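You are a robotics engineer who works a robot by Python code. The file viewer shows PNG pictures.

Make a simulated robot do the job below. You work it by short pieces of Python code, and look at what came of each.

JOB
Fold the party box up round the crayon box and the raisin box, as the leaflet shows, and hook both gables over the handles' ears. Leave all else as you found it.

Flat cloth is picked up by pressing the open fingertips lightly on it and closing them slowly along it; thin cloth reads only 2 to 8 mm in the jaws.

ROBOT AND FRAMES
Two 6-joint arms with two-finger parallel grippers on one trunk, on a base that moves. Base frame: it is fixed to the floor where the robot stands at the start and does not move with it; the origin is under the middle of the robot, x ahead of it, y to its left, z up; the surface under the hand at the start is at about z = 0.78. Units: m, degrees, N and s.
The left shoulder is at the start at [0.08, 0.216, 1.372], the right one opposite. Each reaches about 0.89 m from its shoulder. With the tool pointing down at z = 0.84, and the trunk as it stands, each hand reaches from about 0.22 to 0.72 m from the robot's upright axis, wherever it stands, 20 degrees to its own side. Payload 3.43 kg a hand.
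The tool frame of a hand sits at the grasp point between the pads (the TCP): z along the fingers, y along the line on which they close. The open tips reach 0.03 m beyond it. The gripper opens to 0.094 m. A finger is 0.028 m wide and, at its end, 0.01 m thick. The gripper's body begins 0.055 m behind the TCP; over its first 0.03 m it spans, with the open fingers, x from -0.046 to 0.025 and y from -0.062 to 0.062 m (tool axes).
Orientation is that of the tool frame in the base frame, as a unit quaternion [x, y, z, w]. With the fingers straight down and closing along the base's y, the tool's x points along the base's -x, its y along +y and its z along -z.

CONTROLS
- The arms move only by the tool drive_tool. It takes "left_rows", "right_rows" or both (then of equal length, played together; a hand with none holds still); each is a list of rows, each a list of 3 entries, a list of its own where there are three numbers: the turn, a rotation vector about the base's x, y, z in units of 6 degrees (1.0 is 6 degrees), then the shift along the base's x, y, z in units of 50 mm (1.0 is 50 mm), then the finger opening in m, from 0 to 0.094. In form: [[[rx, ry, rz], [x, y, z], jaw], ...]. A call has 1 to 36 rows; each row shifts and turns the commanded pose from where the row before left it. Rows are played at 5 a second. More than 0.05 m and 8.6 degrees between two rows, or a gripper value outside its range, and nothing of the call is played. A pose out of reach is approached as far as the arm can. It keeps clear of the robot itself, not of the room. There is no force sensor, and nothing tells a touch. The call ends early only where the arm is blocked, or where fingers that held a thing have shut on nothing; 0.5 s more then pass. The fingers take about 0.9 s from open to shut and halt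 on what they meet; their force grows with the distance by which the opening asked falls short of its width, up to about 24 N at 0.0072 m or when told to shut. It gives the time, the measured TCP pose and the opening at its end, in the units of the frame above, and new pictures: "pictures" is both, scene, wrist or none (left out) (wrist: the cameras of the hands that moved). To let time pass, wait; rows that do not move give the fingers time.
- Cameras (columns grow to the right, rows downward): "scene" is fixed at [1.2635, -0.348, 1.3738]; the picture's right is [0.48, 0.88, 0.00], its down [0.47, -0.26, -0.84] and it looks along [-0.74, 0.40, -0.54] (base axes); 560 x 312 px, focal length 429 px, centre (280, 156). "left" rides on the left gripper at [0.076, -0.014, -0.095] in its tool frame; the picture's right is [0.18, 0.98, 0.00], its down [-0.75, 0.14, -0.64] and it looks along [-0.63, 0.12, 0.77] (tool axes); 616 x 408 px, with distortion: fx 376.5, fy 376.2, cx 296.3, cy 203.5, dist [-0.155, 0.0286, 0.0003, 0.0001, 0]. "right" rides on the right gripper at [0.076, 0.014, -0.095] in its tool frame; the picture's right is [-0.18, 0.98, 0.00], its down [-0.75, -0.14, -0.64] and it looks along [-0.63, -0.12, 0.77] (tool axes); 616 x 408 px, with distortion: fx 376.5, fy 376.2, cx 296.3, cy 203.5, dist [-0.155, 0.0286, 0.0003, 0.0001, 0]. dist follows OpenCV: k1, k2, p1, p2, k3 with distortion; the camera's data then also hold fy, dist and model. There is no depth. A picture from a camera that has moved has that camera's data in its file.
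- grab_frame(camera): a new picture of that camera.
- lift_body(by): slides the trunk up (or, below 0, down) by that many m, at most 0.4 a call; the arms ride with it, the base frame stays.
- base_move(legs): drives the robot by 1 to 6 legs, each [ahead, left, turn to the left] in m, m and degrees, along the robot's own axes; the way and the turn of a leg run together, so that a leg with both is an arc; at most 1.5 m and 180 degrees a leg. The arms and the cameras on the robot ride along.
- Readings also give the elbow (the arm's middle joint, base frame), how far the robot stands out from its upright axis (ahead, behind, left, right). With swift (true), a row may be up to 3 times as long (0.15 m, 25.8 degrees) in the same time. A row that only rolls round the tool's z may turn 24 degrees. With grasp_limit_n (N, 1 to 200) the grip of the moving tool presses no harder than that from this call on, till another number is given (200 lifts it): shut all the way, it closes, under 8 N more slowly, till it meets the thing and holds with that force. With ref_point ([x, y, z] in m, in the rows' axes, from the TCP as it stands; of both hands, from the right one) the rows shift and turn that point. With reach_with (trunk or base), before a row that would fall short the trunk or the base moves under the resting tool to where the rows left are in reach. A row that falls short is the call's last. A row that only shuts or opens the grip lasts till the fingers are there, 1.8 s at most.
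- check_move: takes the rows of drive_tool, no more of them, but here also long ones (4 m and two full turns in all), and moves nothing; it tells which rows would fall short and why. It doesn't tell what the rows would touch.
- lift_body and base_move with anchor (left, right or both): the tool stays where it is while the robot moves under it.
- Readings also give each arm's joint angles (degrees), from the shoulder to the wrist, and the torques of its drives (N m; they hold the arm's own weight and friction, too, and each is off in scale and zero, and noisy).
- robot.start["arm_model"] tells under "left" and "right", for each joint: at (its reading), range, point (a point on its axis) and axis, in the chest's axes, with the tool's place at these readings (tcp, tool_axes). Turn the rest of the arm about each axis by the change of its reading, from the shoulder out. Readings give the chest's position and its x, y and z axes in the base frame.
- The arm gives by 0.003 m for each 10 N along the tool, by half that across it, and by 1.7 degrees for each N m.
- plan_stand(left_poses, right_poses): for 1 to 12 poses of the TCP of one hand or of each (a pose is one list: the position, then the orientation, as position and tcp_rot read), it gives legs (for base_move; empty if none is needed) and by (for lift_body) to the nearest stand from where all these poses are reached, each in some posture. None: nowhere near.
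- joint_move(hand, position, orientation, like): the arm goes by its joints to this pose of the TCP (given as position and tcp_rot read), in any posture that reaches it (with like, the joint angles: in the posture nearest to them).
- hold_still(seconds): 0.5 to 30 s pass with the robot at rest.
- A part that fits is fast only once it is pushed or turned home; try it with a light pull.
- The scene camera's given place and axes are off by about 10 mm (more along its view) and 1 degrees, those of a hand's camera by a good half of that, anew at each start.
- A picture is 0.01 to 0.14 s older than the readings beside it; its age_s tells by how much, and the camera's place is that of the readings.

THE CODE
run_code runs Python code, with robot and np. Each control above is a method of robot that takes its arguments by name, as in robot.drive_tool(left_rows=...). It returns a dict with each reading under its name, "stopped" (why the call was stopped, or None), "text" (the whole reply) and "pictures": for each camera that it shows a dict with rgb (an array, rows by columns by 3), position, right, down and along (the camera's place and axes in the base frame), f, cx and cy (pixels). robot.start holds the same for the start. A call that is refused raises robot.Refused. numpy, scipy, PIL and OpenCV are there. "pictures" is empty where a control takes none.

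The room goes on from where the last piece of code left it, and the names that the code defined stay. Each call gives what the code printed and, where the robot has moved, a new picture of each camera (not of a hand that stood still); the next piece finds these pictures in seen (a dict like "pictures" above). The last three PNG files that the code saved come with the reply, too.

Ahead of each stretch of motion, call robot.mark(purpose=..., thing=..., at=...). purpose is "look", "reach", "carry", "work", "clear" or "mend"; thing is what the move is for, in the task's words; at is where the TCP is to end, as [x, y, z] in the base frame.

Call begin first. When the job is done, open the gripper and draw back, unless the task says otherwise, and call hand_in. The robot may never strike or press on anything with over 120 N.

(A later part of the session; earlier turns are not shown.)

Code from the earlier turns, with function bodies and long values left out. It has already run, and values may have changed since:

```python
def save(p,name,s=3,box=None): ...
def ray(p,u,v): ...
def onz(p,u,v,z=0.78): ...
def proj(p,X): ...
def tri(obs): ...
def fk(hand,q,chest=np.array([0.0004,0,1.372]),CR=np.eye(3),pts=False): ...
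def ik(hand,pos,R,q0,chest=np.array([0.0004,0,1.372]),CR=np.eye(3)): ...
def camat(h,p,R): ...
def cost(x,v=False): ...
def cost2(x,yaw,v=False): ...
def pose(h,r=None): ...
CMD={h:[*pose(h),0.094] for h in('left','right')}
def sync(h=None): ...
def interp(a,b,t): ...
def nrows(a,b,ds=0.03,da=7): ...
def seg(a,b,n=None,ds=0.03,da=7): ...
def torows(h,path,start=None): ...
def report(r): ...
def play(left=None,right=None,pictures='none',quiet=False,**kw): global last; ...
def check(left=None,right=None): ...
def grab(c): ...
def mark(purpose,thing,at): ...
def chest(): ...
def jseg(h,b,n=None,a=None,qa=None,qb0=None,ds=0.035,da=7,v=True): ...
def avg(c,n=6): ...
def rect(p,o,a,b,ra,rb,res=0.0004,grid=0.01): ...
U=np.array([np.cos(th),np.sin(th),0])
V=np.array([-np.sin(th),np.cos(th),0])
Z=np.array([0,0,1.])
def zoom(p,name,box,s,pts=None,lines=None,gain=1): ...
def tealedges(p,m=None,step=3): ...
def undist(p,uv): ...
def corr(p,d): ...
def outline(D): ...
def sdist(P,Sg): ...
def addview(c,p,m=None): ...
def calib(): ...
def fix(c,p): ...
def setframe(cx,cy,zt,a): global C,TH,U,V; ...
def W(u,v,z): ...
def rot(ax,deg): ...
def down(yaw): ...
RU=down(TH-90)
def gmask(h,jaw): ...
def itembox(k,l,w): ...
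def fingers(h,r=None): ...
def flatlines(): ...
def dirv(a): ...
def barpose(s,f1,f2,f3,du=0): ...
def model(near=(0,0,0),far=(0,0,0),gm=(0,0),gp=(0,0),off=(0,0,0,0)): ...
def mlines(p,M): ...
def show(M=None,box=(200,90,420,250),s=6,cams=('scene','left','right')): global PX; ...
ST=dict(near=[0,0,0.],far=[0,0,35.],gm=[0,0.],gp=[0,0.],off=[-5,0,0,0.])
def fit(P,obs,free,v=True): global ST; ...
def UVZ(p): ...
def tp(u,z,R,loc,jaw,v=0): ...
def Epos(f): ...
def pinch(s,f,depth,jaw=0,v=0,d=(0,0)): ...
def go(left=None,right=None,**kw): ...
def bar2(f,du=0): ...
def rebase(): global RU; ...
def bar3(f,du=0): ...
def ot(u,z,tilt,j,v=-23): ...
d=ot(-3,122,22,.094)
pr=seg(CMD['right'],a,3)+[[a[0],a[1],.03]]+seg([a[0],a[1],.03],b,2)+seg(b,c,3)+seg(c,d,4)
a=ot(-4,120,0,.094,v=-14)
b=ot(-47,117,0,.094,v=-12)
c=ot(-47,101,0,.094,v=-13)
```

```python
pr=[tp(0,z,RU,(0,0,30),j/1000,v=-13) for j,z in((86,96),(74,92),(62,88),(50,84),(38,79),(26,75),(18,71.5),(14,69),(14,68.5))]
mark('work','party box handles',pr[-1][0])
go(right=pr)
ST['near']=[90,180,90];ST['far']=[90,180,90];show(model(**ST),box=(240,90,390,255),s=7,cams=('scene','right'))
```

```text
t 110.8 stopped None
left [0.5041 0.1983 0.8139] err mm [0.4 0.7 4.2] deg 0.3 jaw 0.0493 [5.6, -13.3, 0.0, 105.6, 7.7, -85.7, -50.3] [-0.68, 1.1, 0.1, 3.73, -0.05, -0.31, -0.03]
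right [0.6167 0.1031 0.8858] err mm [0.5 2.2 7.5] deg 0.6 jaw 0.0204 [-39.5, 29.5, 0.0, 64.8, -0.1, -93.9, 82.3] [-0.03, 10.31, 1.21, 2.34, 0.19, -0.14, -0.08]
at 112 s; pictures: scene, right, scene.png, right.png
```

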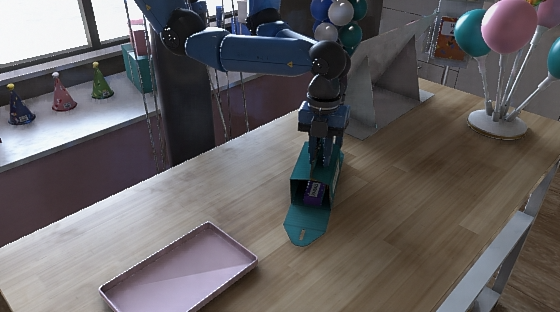

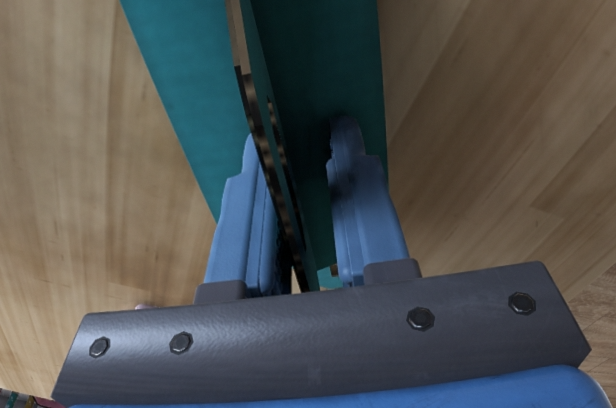

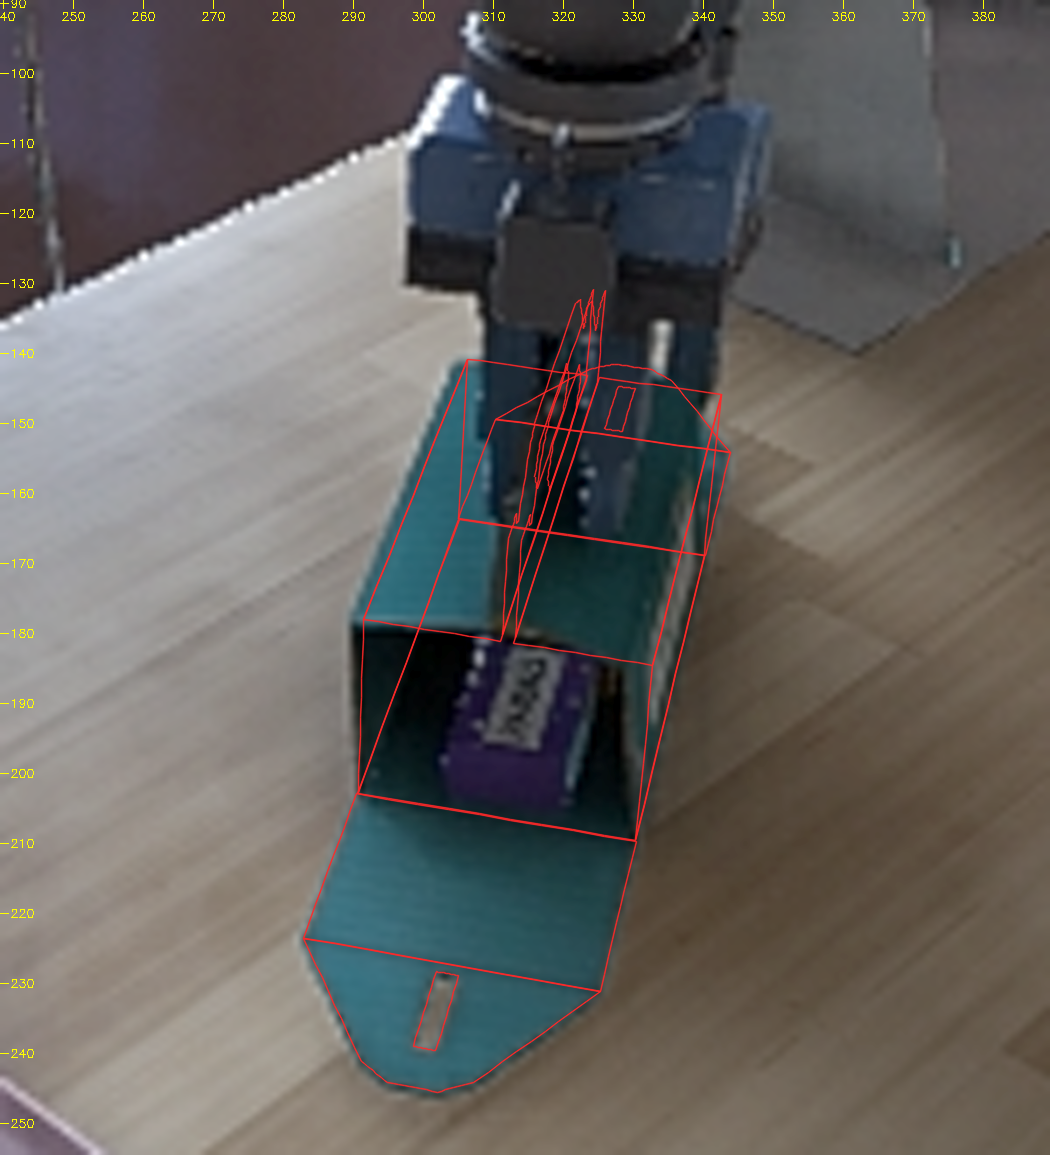

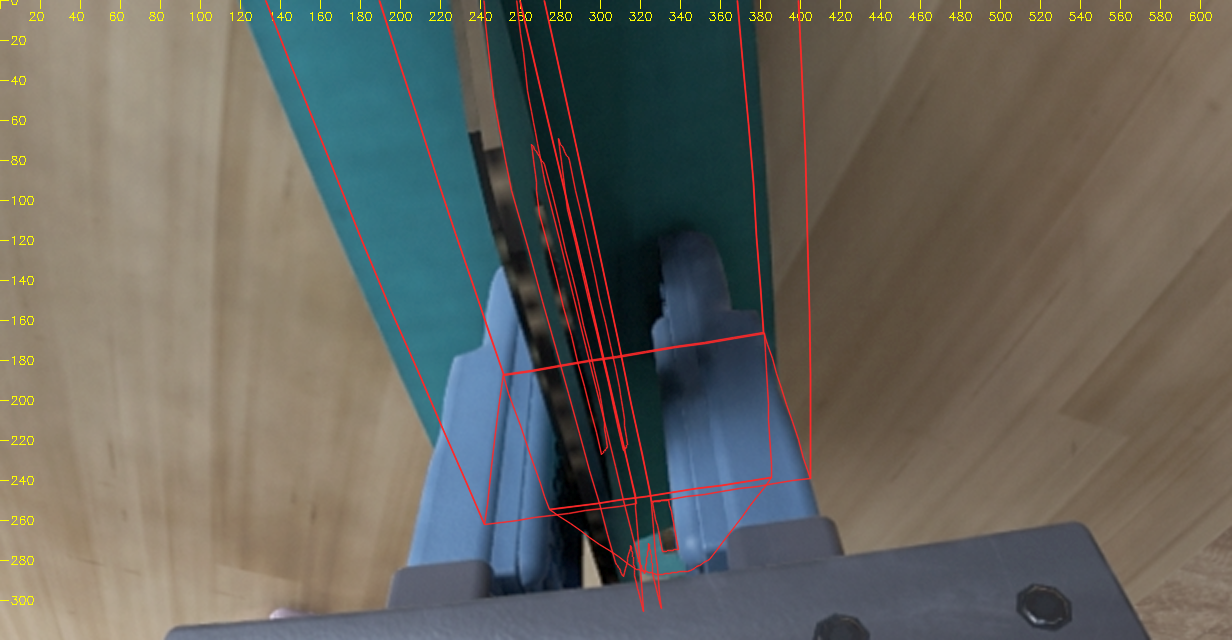

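```python
pr=[tp(-1,z,RU,(0,0,30),.012,v=-13) for z in(72,75,76,76)]
mark('work','party box handles',pr[-1][0])
go(right=pr)
show(None,box=(270,120,360,230),s=10,cams=('scene','right'))
zoom(PX['right'],'right.png',(180,0,420,300),4,gain=1.6)
```

```text
t 114.4 stopped None
left [0.5042 0.1983 0.8139] err mm [0.5 0.7 4.2] deg 0.2 jaw 0.0493 [5.6, -13.3, 0.0, 105.7, 7.7, -85.8, -50.3] [-0.02, 1.53, -0.29, 4.42, -0.23, -0.12, 0.0]
right [0.6165 0.1021 0.8901] err mm [1.  1.9 4.3] deg 0.3 jaw 0.0155 [-39.5, 29.1, 0.0, 66.3, 0.0, -95.3, 82.1] [-0.52, 13.03, 1.28, 4.48, -0.17, -0.24, 0.01]
at 114 s; pictures: scene, right, scene.png, right.png
```

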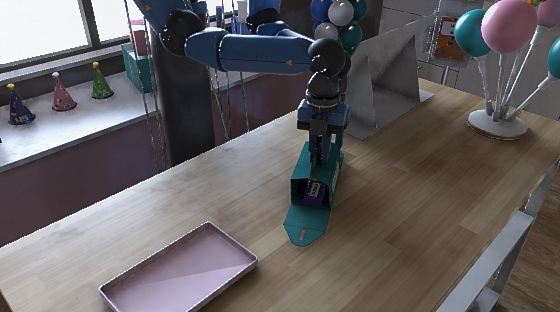

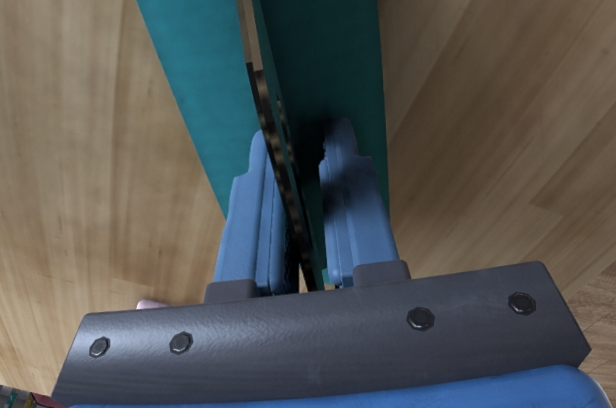

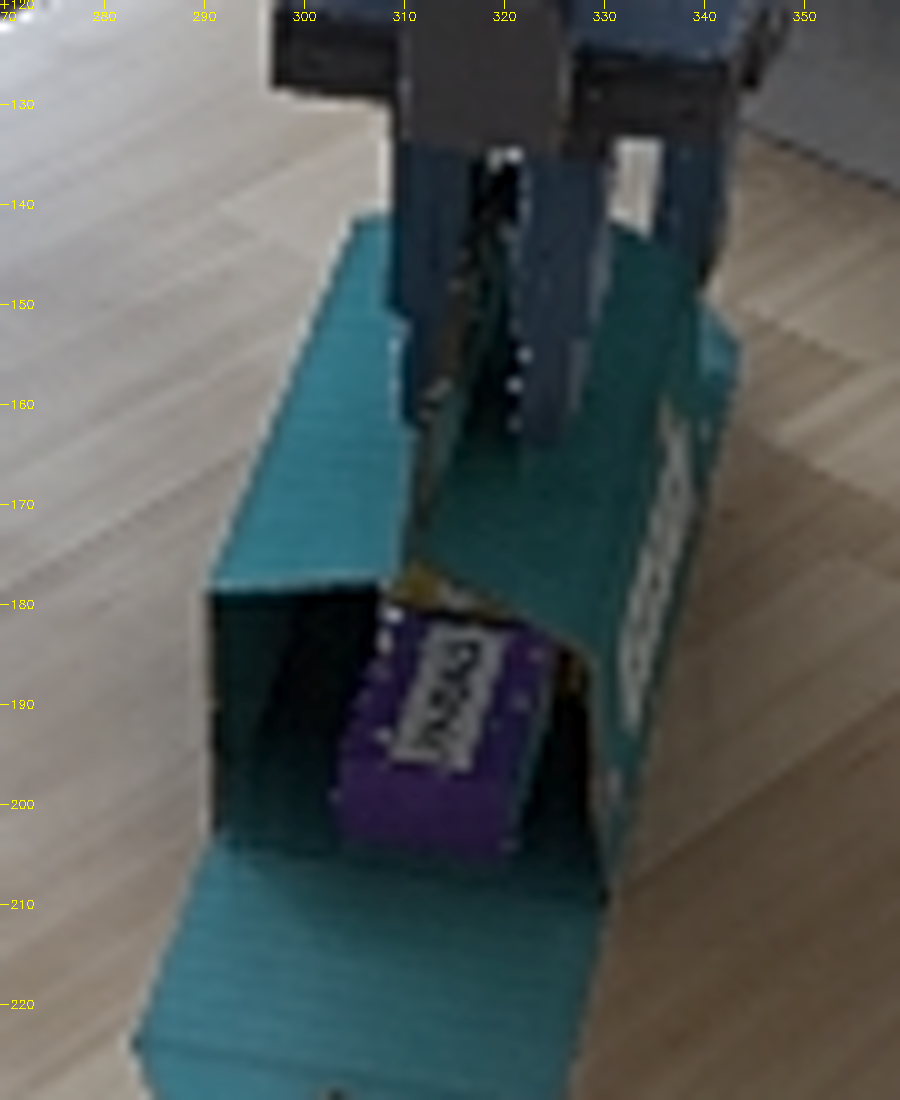

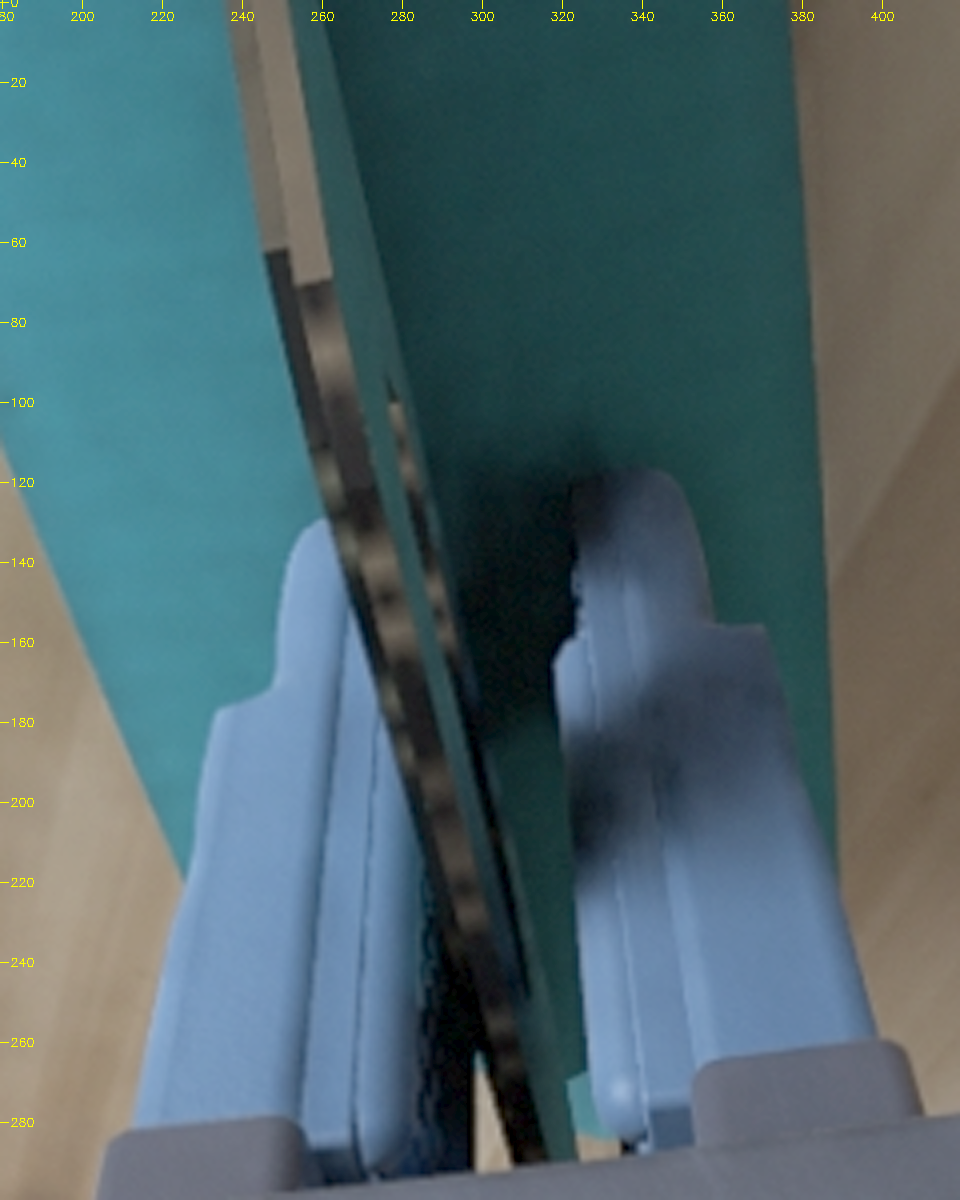

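```python
pr=[tp(u,z,RU,(0,0,30),.019,v=-13) for u,z in((0,75),(1,71),(2,67),(2,64.5))]
mark('work','party box handles',pr[-1][0])
go(right=pr)
show(model(**ST),box=(270,120,360,230),s=10,cams=('scene','right'))
zoom(PX['right'],'right.png',(180,0,420,300),4,gain=1.6);print(UVZ(pose('right')[0]))
```

```text
t 115.5 stopped None
left [0.5042 0.1983 0.8139] err mm [0.5 0.7 4.2] deg 0.2 jaw 0.0493 [5.6, -13.3, 0.0, 105.7, 7.6, -85.8, -50.3] [-0.51, 1.43, -1.02, 3.89, -0.11, -0.09, 0.0]
right [0.6182 0.1045 0.8793] err mm [0.6 2.1 5. ] deg 0.7 jaw 0.0198 [-39.6, 29.9, 0.0, 63.0, -0.2, -93.0, 82.7] [-0.58, 13.29, 1.17, 3.66, 0.2, 0.17, -0.01]
[  3.9811 -12.043   99.5   ]
at 115 s; pictures: scene, right, scene.png, right.png
```

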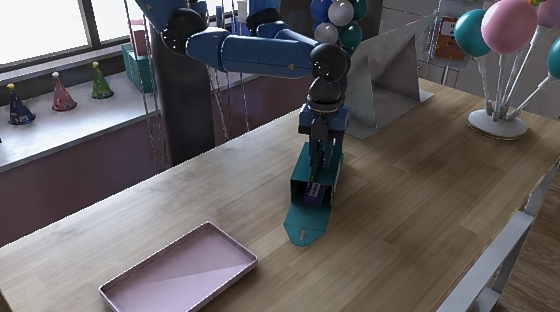

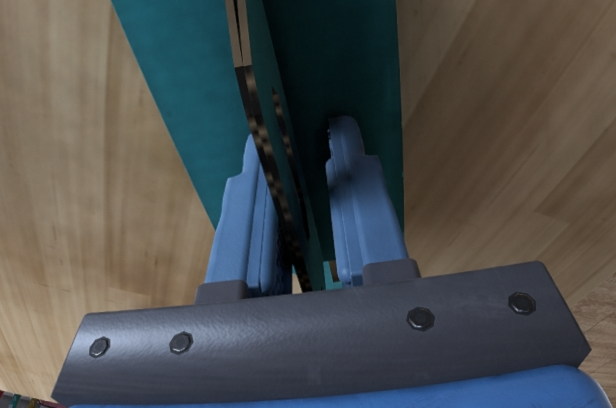

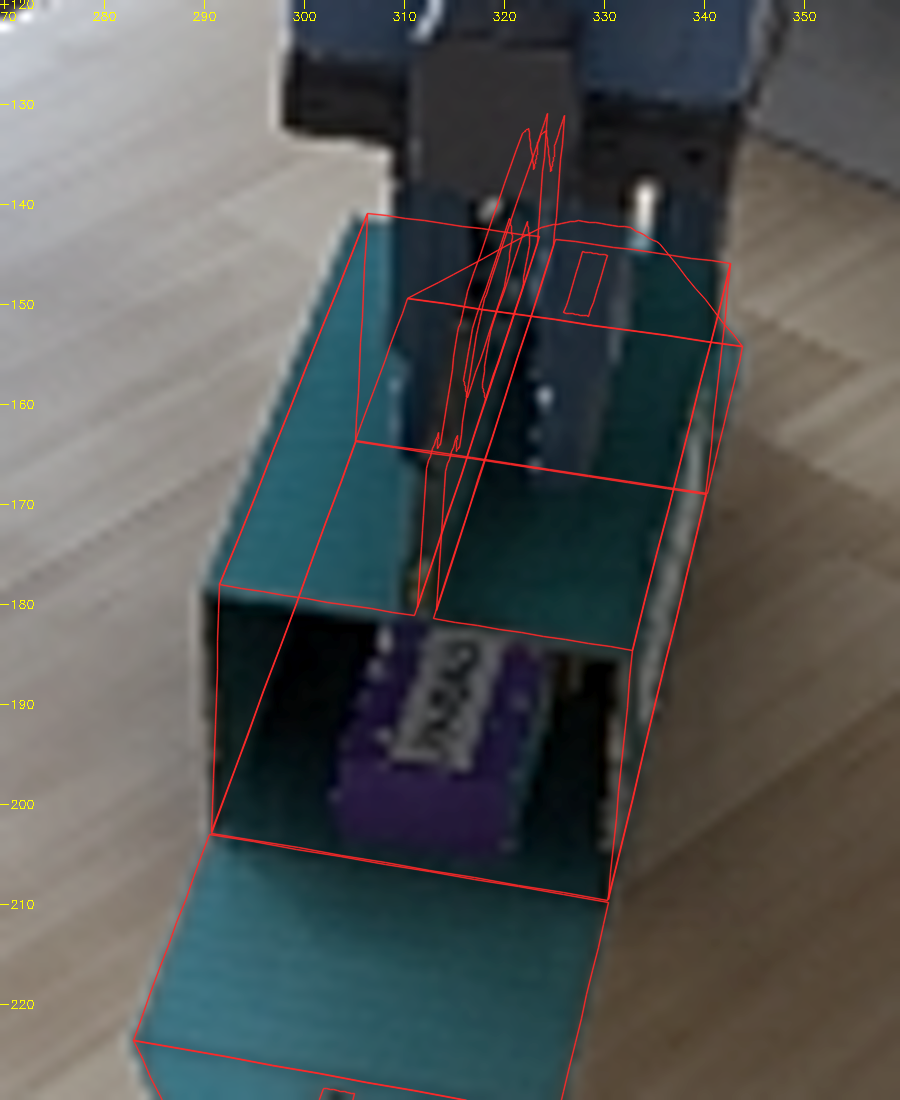

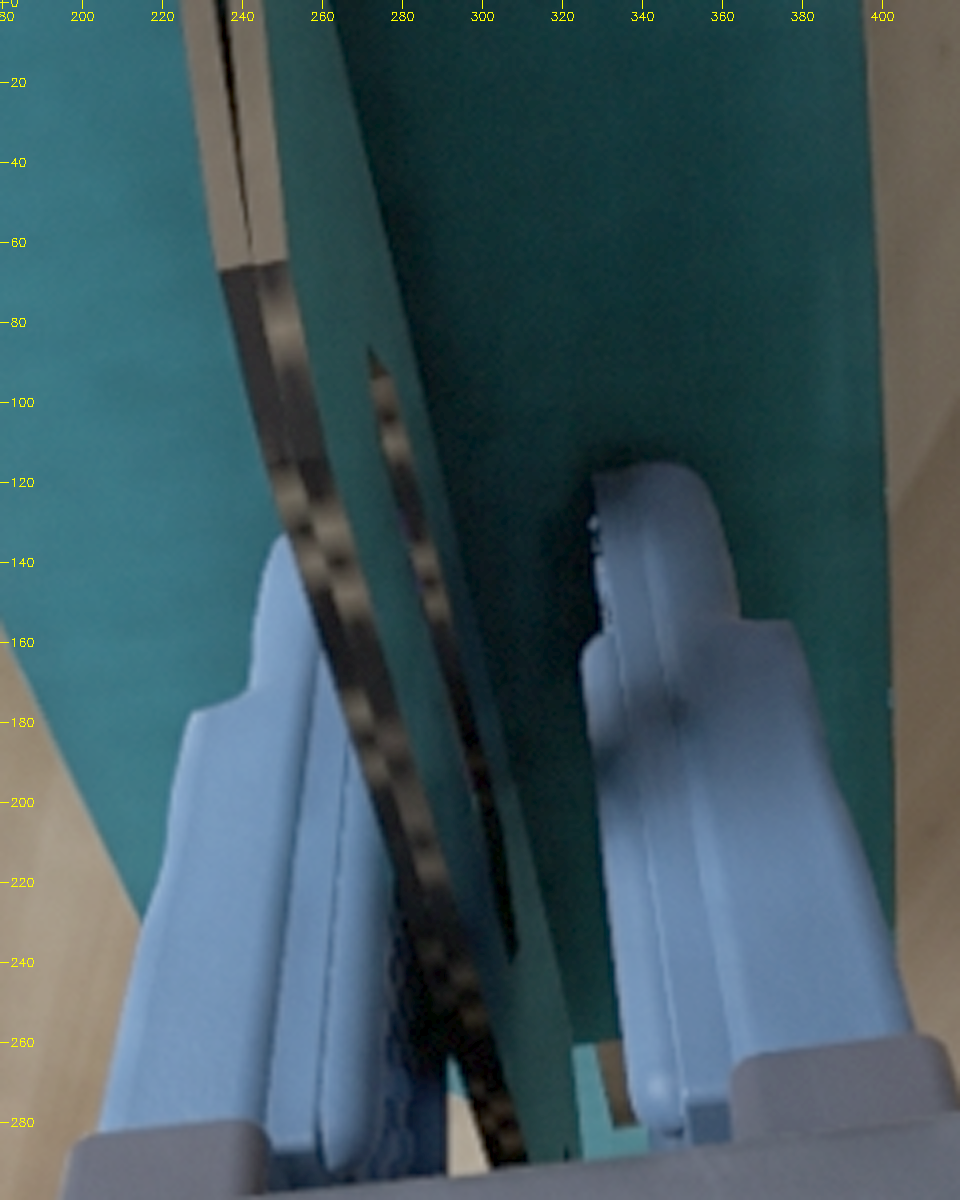

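```python
pr=[tp(u,64.5,RU,(0,0,30),0,v=-13) for u in(1,-.5,-1,-1)]
go(right=pr,grasp_limit_n=200)
show(model(**ST),box=(270,120,360,230),s=10,cams=('scene','right'))
zoom(PX['right'],'right.png',(100,0,450,300),4,gain=1.6);print(UVZ(pose('right')[0]))
```

```text
t 116.8 stopped None
left [0.5042 0.1983 0.8139] err mm [0.5 0.7 4.2] deg 0.2 jaw 0.0493 [5.6, -13.3, 0.0, 105.7, 7.7, -85.8, -50.3] [-0.21, 1.26, -0.44, 4.54, -0.29, 0.03, 0.07]
right [0.6162 0.1022 0.8794] err mm [0.7 2.  5.1] deg 0.4 jaw 0.0081 [-39.6, 29.3, 0.0, 63.9, -0.2, -93.1, 82.3] [-0.05, 13.23, 1.17, 4.07, -0.2, -0.09, 0.09]
[  0.9341 -12.1191  99.6   ]
at 117 s; pictures: scene, right, scene.png, right.png
```

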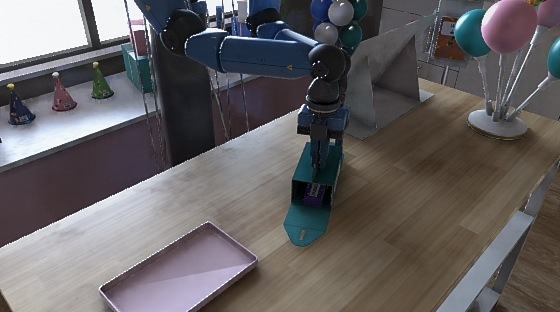

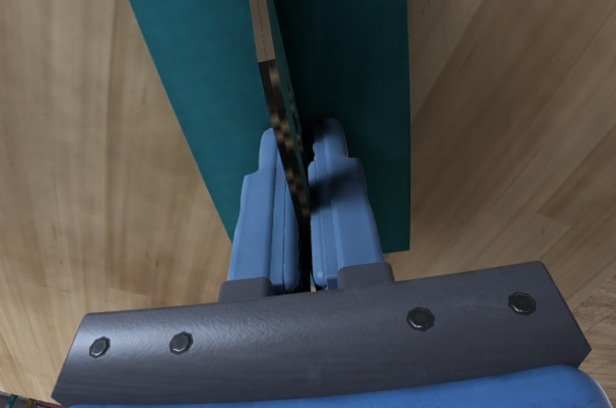

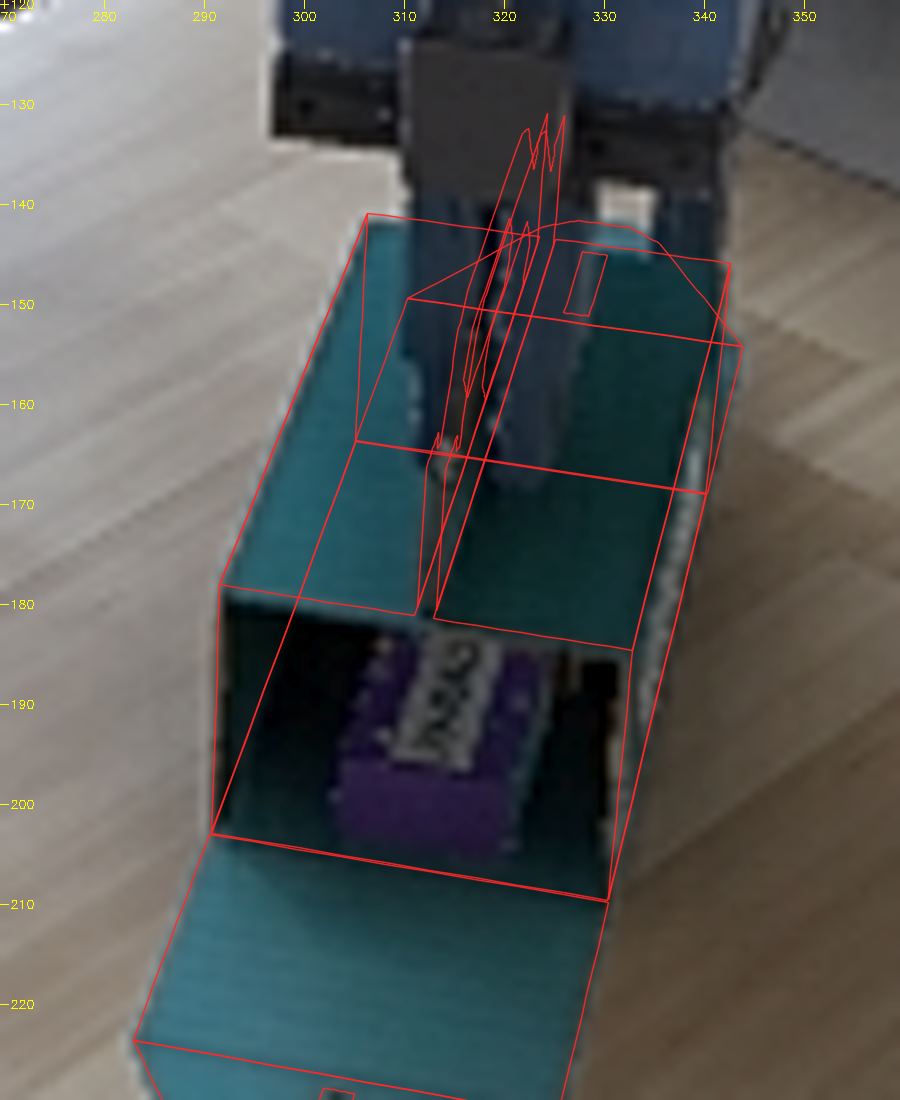

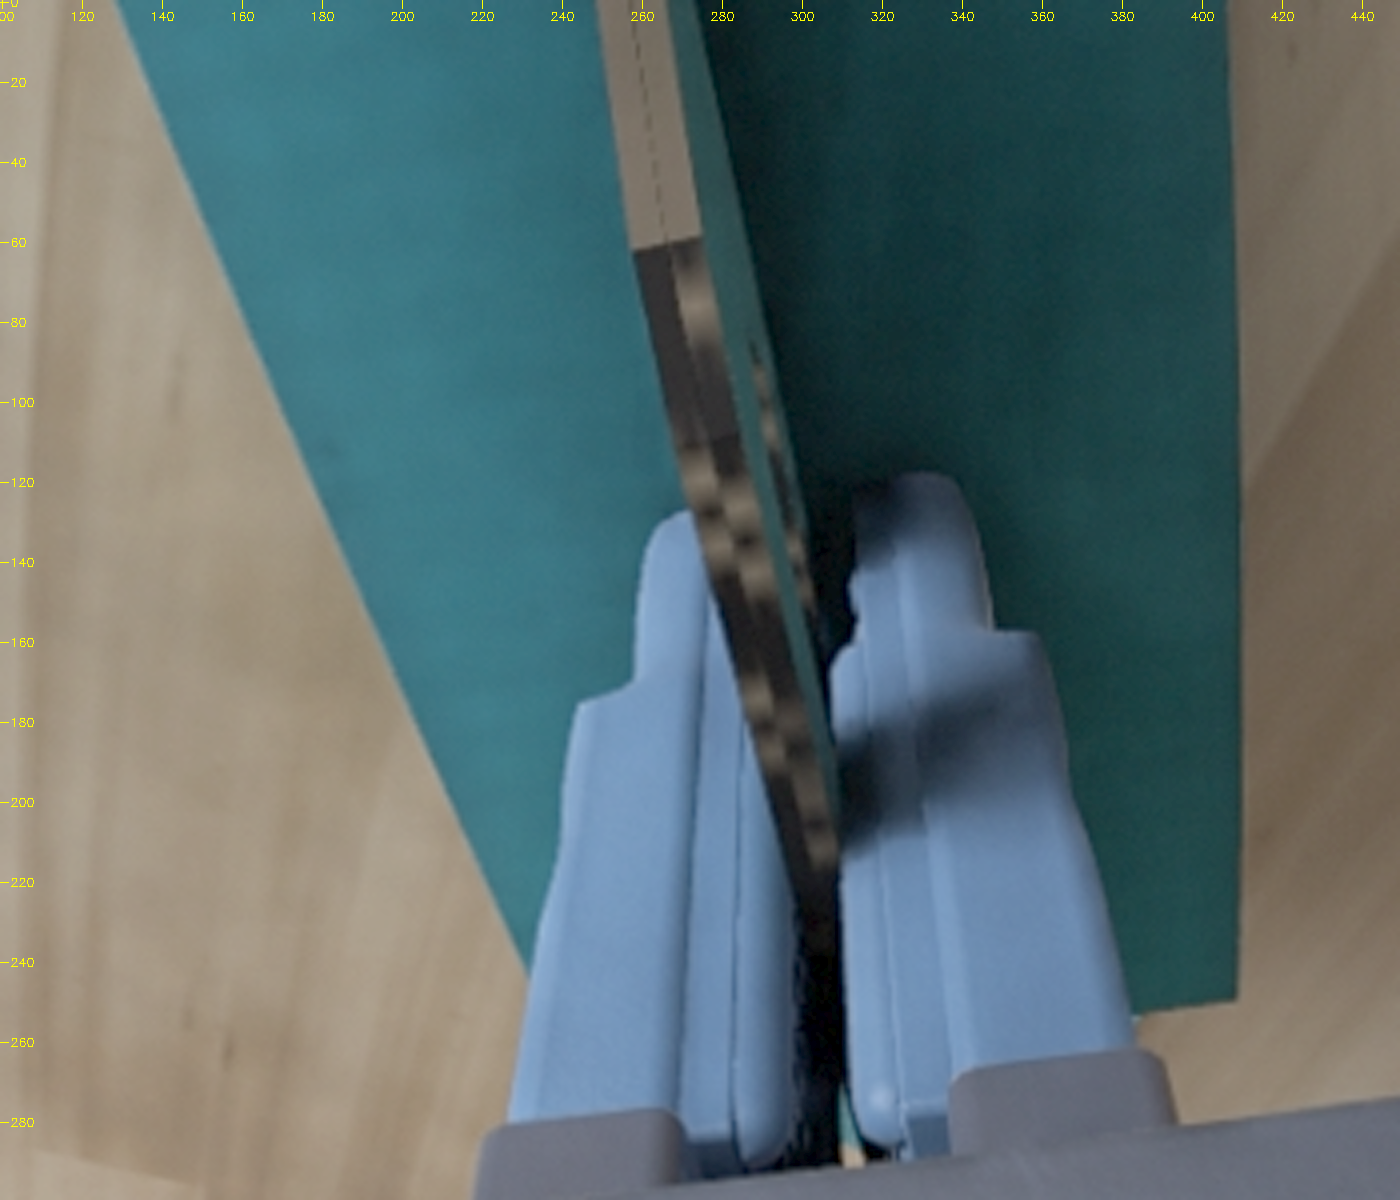

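```python
c0=CMD['right'];OFFR=UVZ(c0[0]);print(OFFR)
l0=CMD['left']
setframe(635,60,779.8,70.0);RU=down(TH-90)
def Lp(v,z,tau,j=0,u=0): 
    R=rot(U,-tau)@RU;return [W(u,v,z)-R@[-.0135,0,.03],R,j]
print(Lp(215,24,35)[1][:,2]@V)
la=[l0[0]+Z*.025,l0[1],.05];lb=Lp(217,25,35)
pl=seg(l0,la,2)+seg(la,lb,6)
ra=[c0[0]+Z*.035,c0[1],0];rb=[W(OFFR[0],OFFR[1],168),RU,0]
pr=[c0]*4+seg(c0,ra,3)+seg(ra,rb,6)
mark('carry','party box',rb[0])
go(left=pl,right=pr)
ST.update(near=[96,142,90],far=[96,142,90],off=[0,0,42,0]);show(model(**ST),box=(220,70,400,255),s=6)
```

```text
[ -1.  -13.   94.5]
-0.5735764363510459
t 119.8 stopped None
left [0.4061 0.1443 0.822 ] err mm [1.6 0.4 0.4] deg 0.4 jaw 0.0 [-9.0, -41.3, 0.0, 117.2, 9.1, -42.1, -15.8] [-0.05, -3.37, -0.61, 7.19, -0.09, 0.57, 0.01]
right [0.6477 0.0544 0.9482] err mm [ 0.8 -0.2  0.4] deg 0.7 jaw 0.0077 [-33.6, 29.2, 0.0, 76.5, -0.3, -105.8, 54.1] [-0.71, 18.18, 1.24, 5.98, -0.16, 0.07, 0.05]
at 120 s; pictures: scene, right, left, scene.png, left.png, right.png
```

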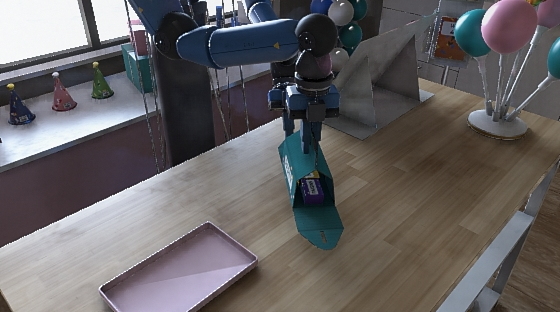

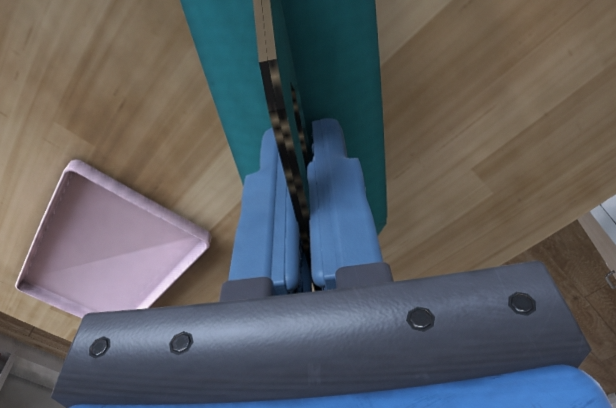

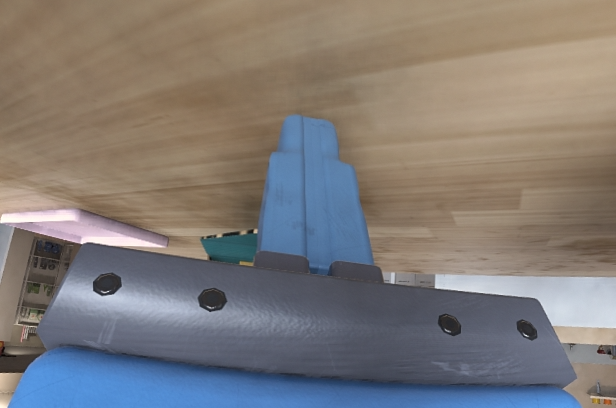

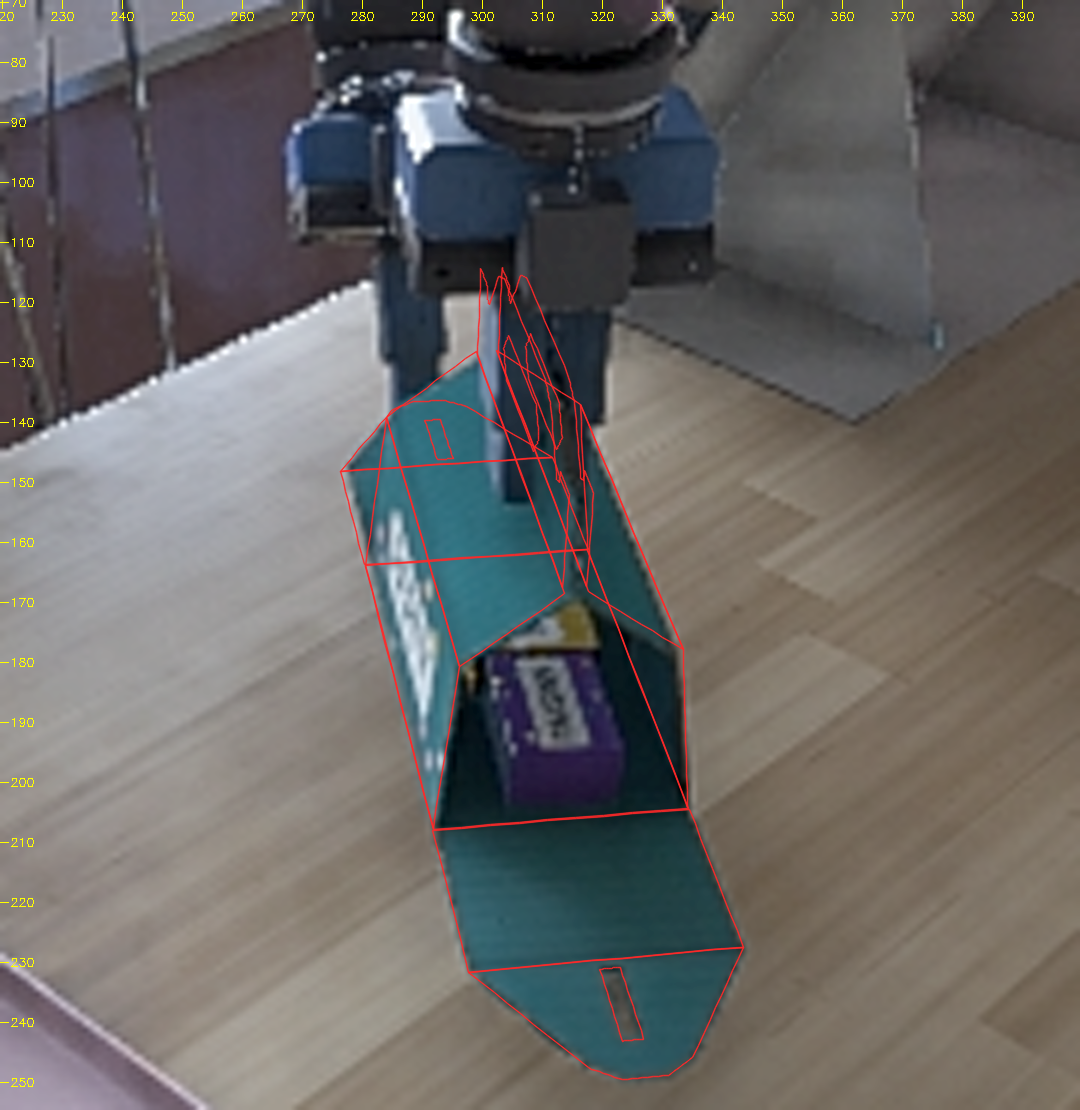

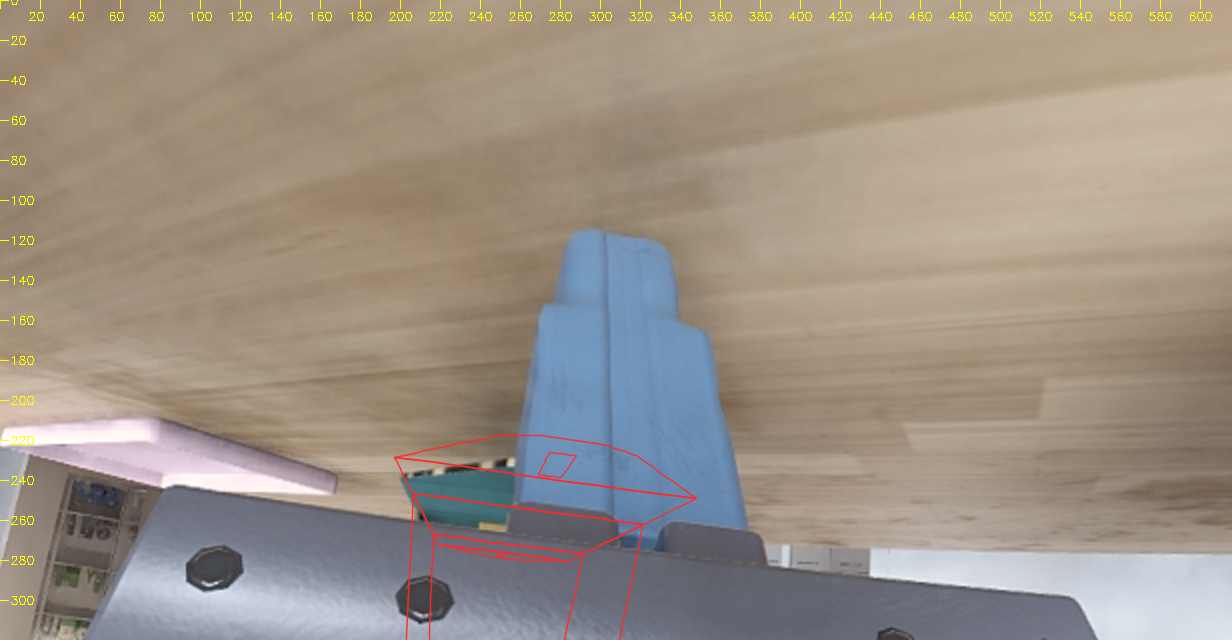

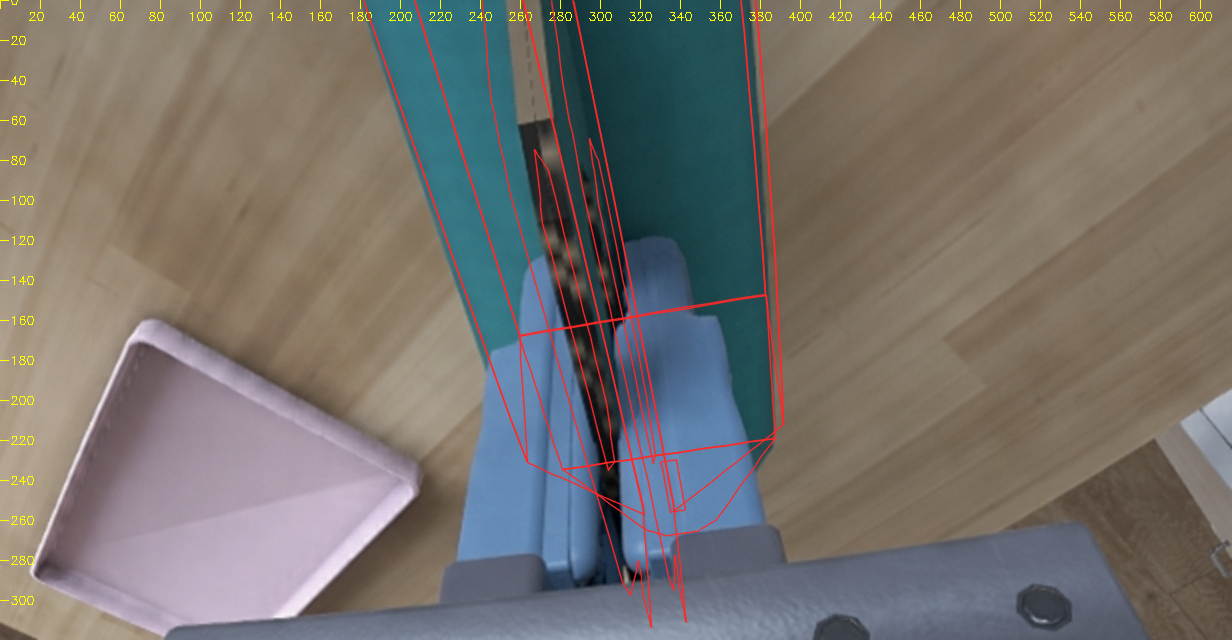

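```python
def sweep(Rr,sg):
    Ls=[Lp(201,27,42),Lp(186,27,48),Lp(177,30,48),Lp(168,33,48),Lp(158,35,48),Lp(146,36,48),Lp(130,42,49)]
    Ls+=[Lp(82+63*np.cos(np.radians(a)),63*np.sin(np.radians(a)),t,j) for a,t,j in((51,50,0),(62,52,.02),(73,54,.02),(81,55,.02),(86,55,.02))]
    Rs=[[W(0,-13*sg,z),Rr,0] for z in(168,168,160,148,136,124,110,99,95.5)]
    return Ls,Rs
pl,pr=sweep(RU,1)
mark('work','party box first end wall',pl[-1][0])
go(left=pl,right=pr)
ST.update(near=[90,180,90],far=[90,180,90],off=[0,0,0,0],gp=[86,86]);show(model(**ST),box=(220,70,400,265),s=6)
```

```text
t 122.7 stopped None
left [0.5239 0.1019 0.8485] err mm [ 0.5  1.3 -0.3] deg 0.5 jaw 0.0199 [-13.2, -28.8, 0.0, 107.6, 14.1, -24.8, -16.7] [-0.42, -0.74, -0.67, 8.46, 0.04, 0.92, 0.07]
right [0.65   0.0569 0.8817] err mm [2.8 1.3 6.4] deg 1.0 jaw 0.0077 [-33.2, 29.5, 0.0, 64.2, 0.6, -94.2, 53.9] [-1.57, 11.37, 1.36, 3.01, 0.17, -0.05, -0.01]
at 123 s; pictures: scene, right, left, scene.png, left.png, right.png
```

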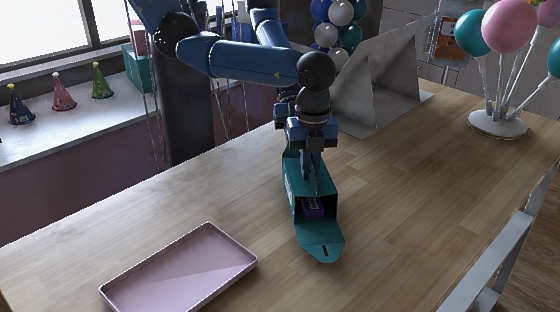

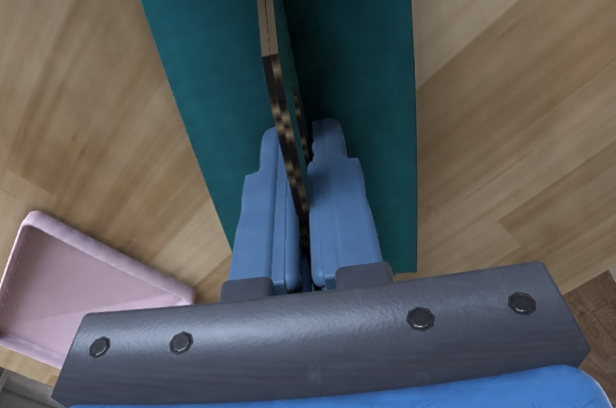

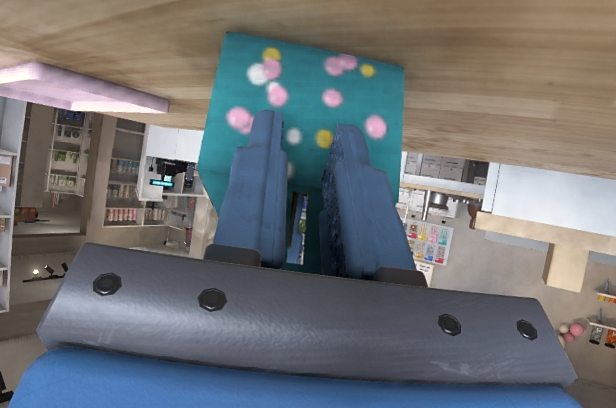

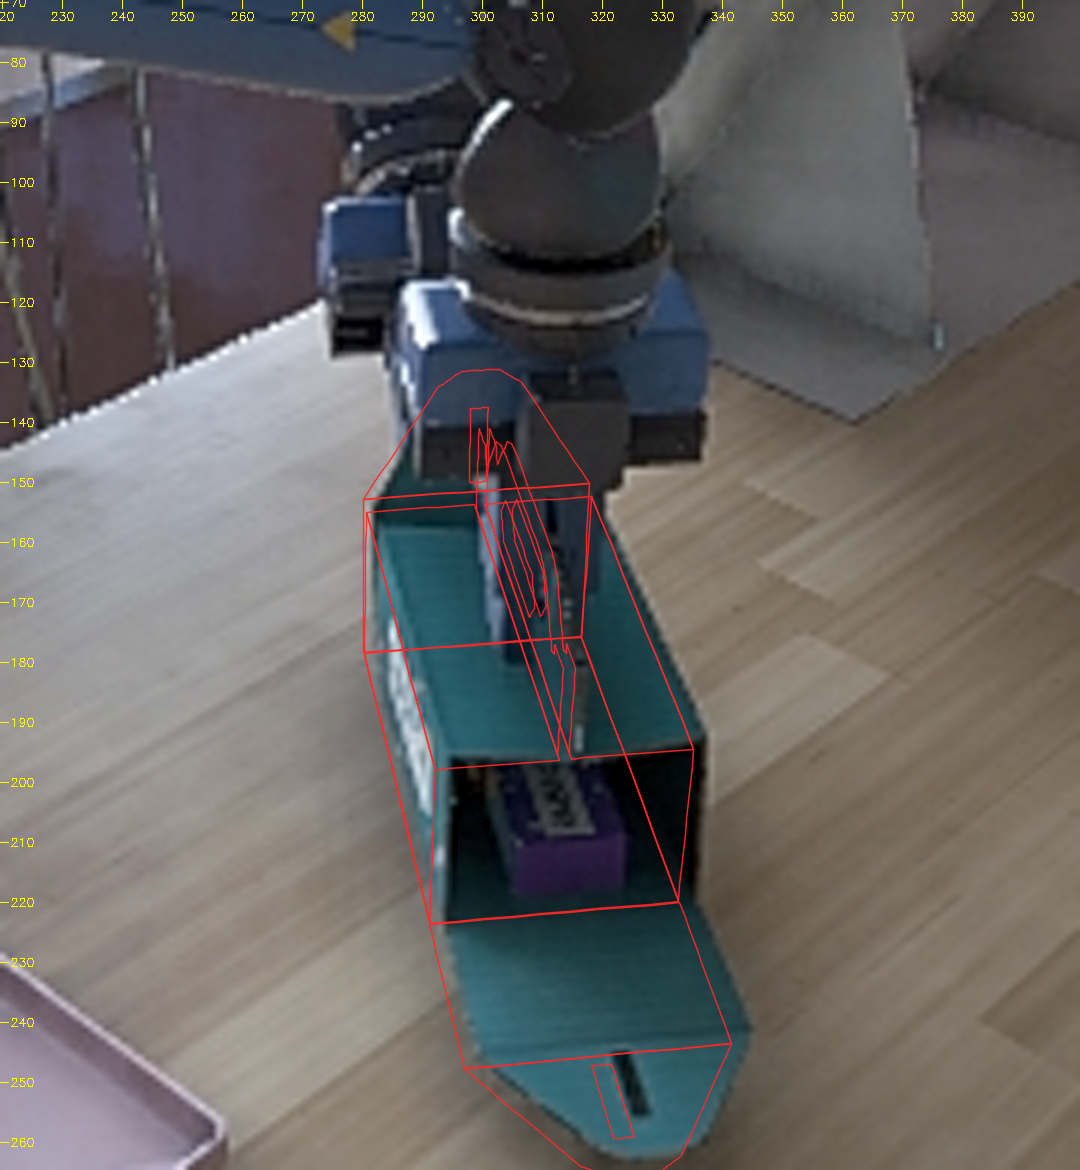

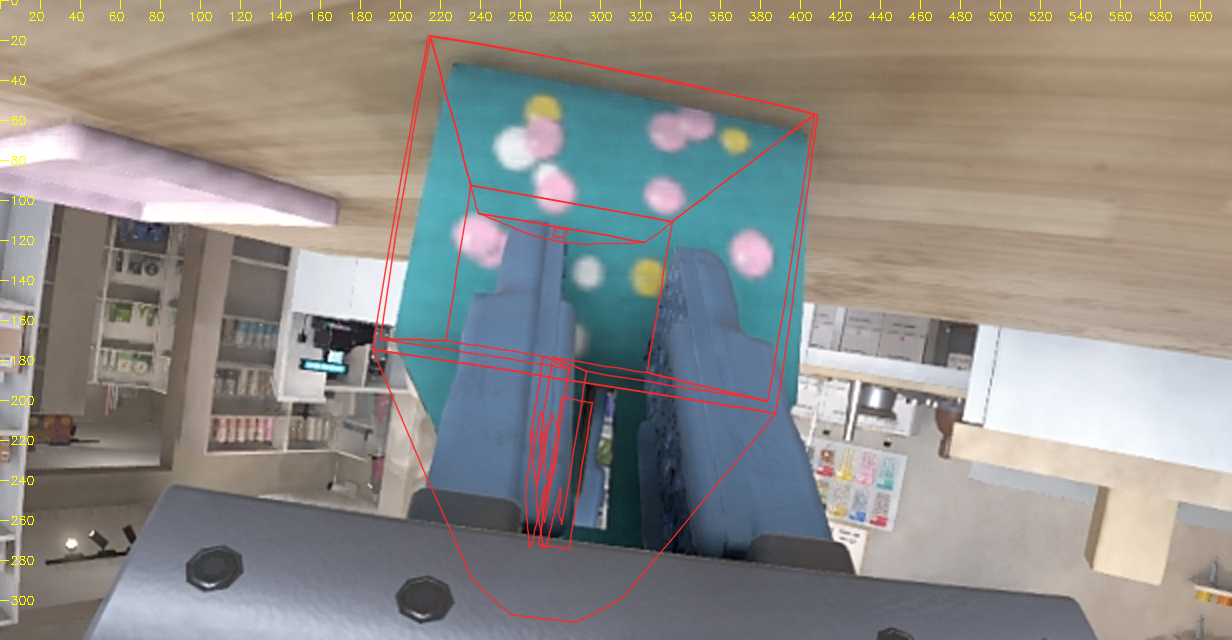

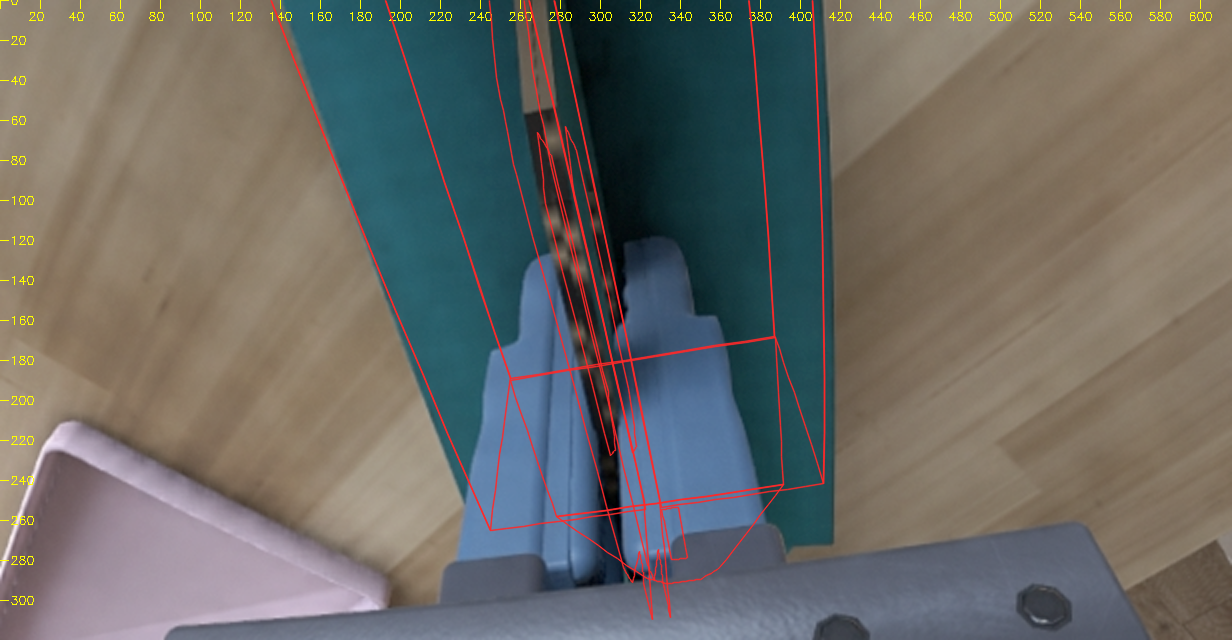

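```python
PX={c:fix(c,avg(c,3)) for c in('scene','left','right')}
zoom(PX['scene'],'scene.png',(270,135,360,270),9,gain=1.3);zoom(PX['left'],'left.png',(180,10,420,290),4.5,gain=1.3);zoom(PX['right'],'right.png',(130,0,430,300),4,gain=1.5)
```

```text
at 123 s; pictures: scene.png, left.png, right.png
```

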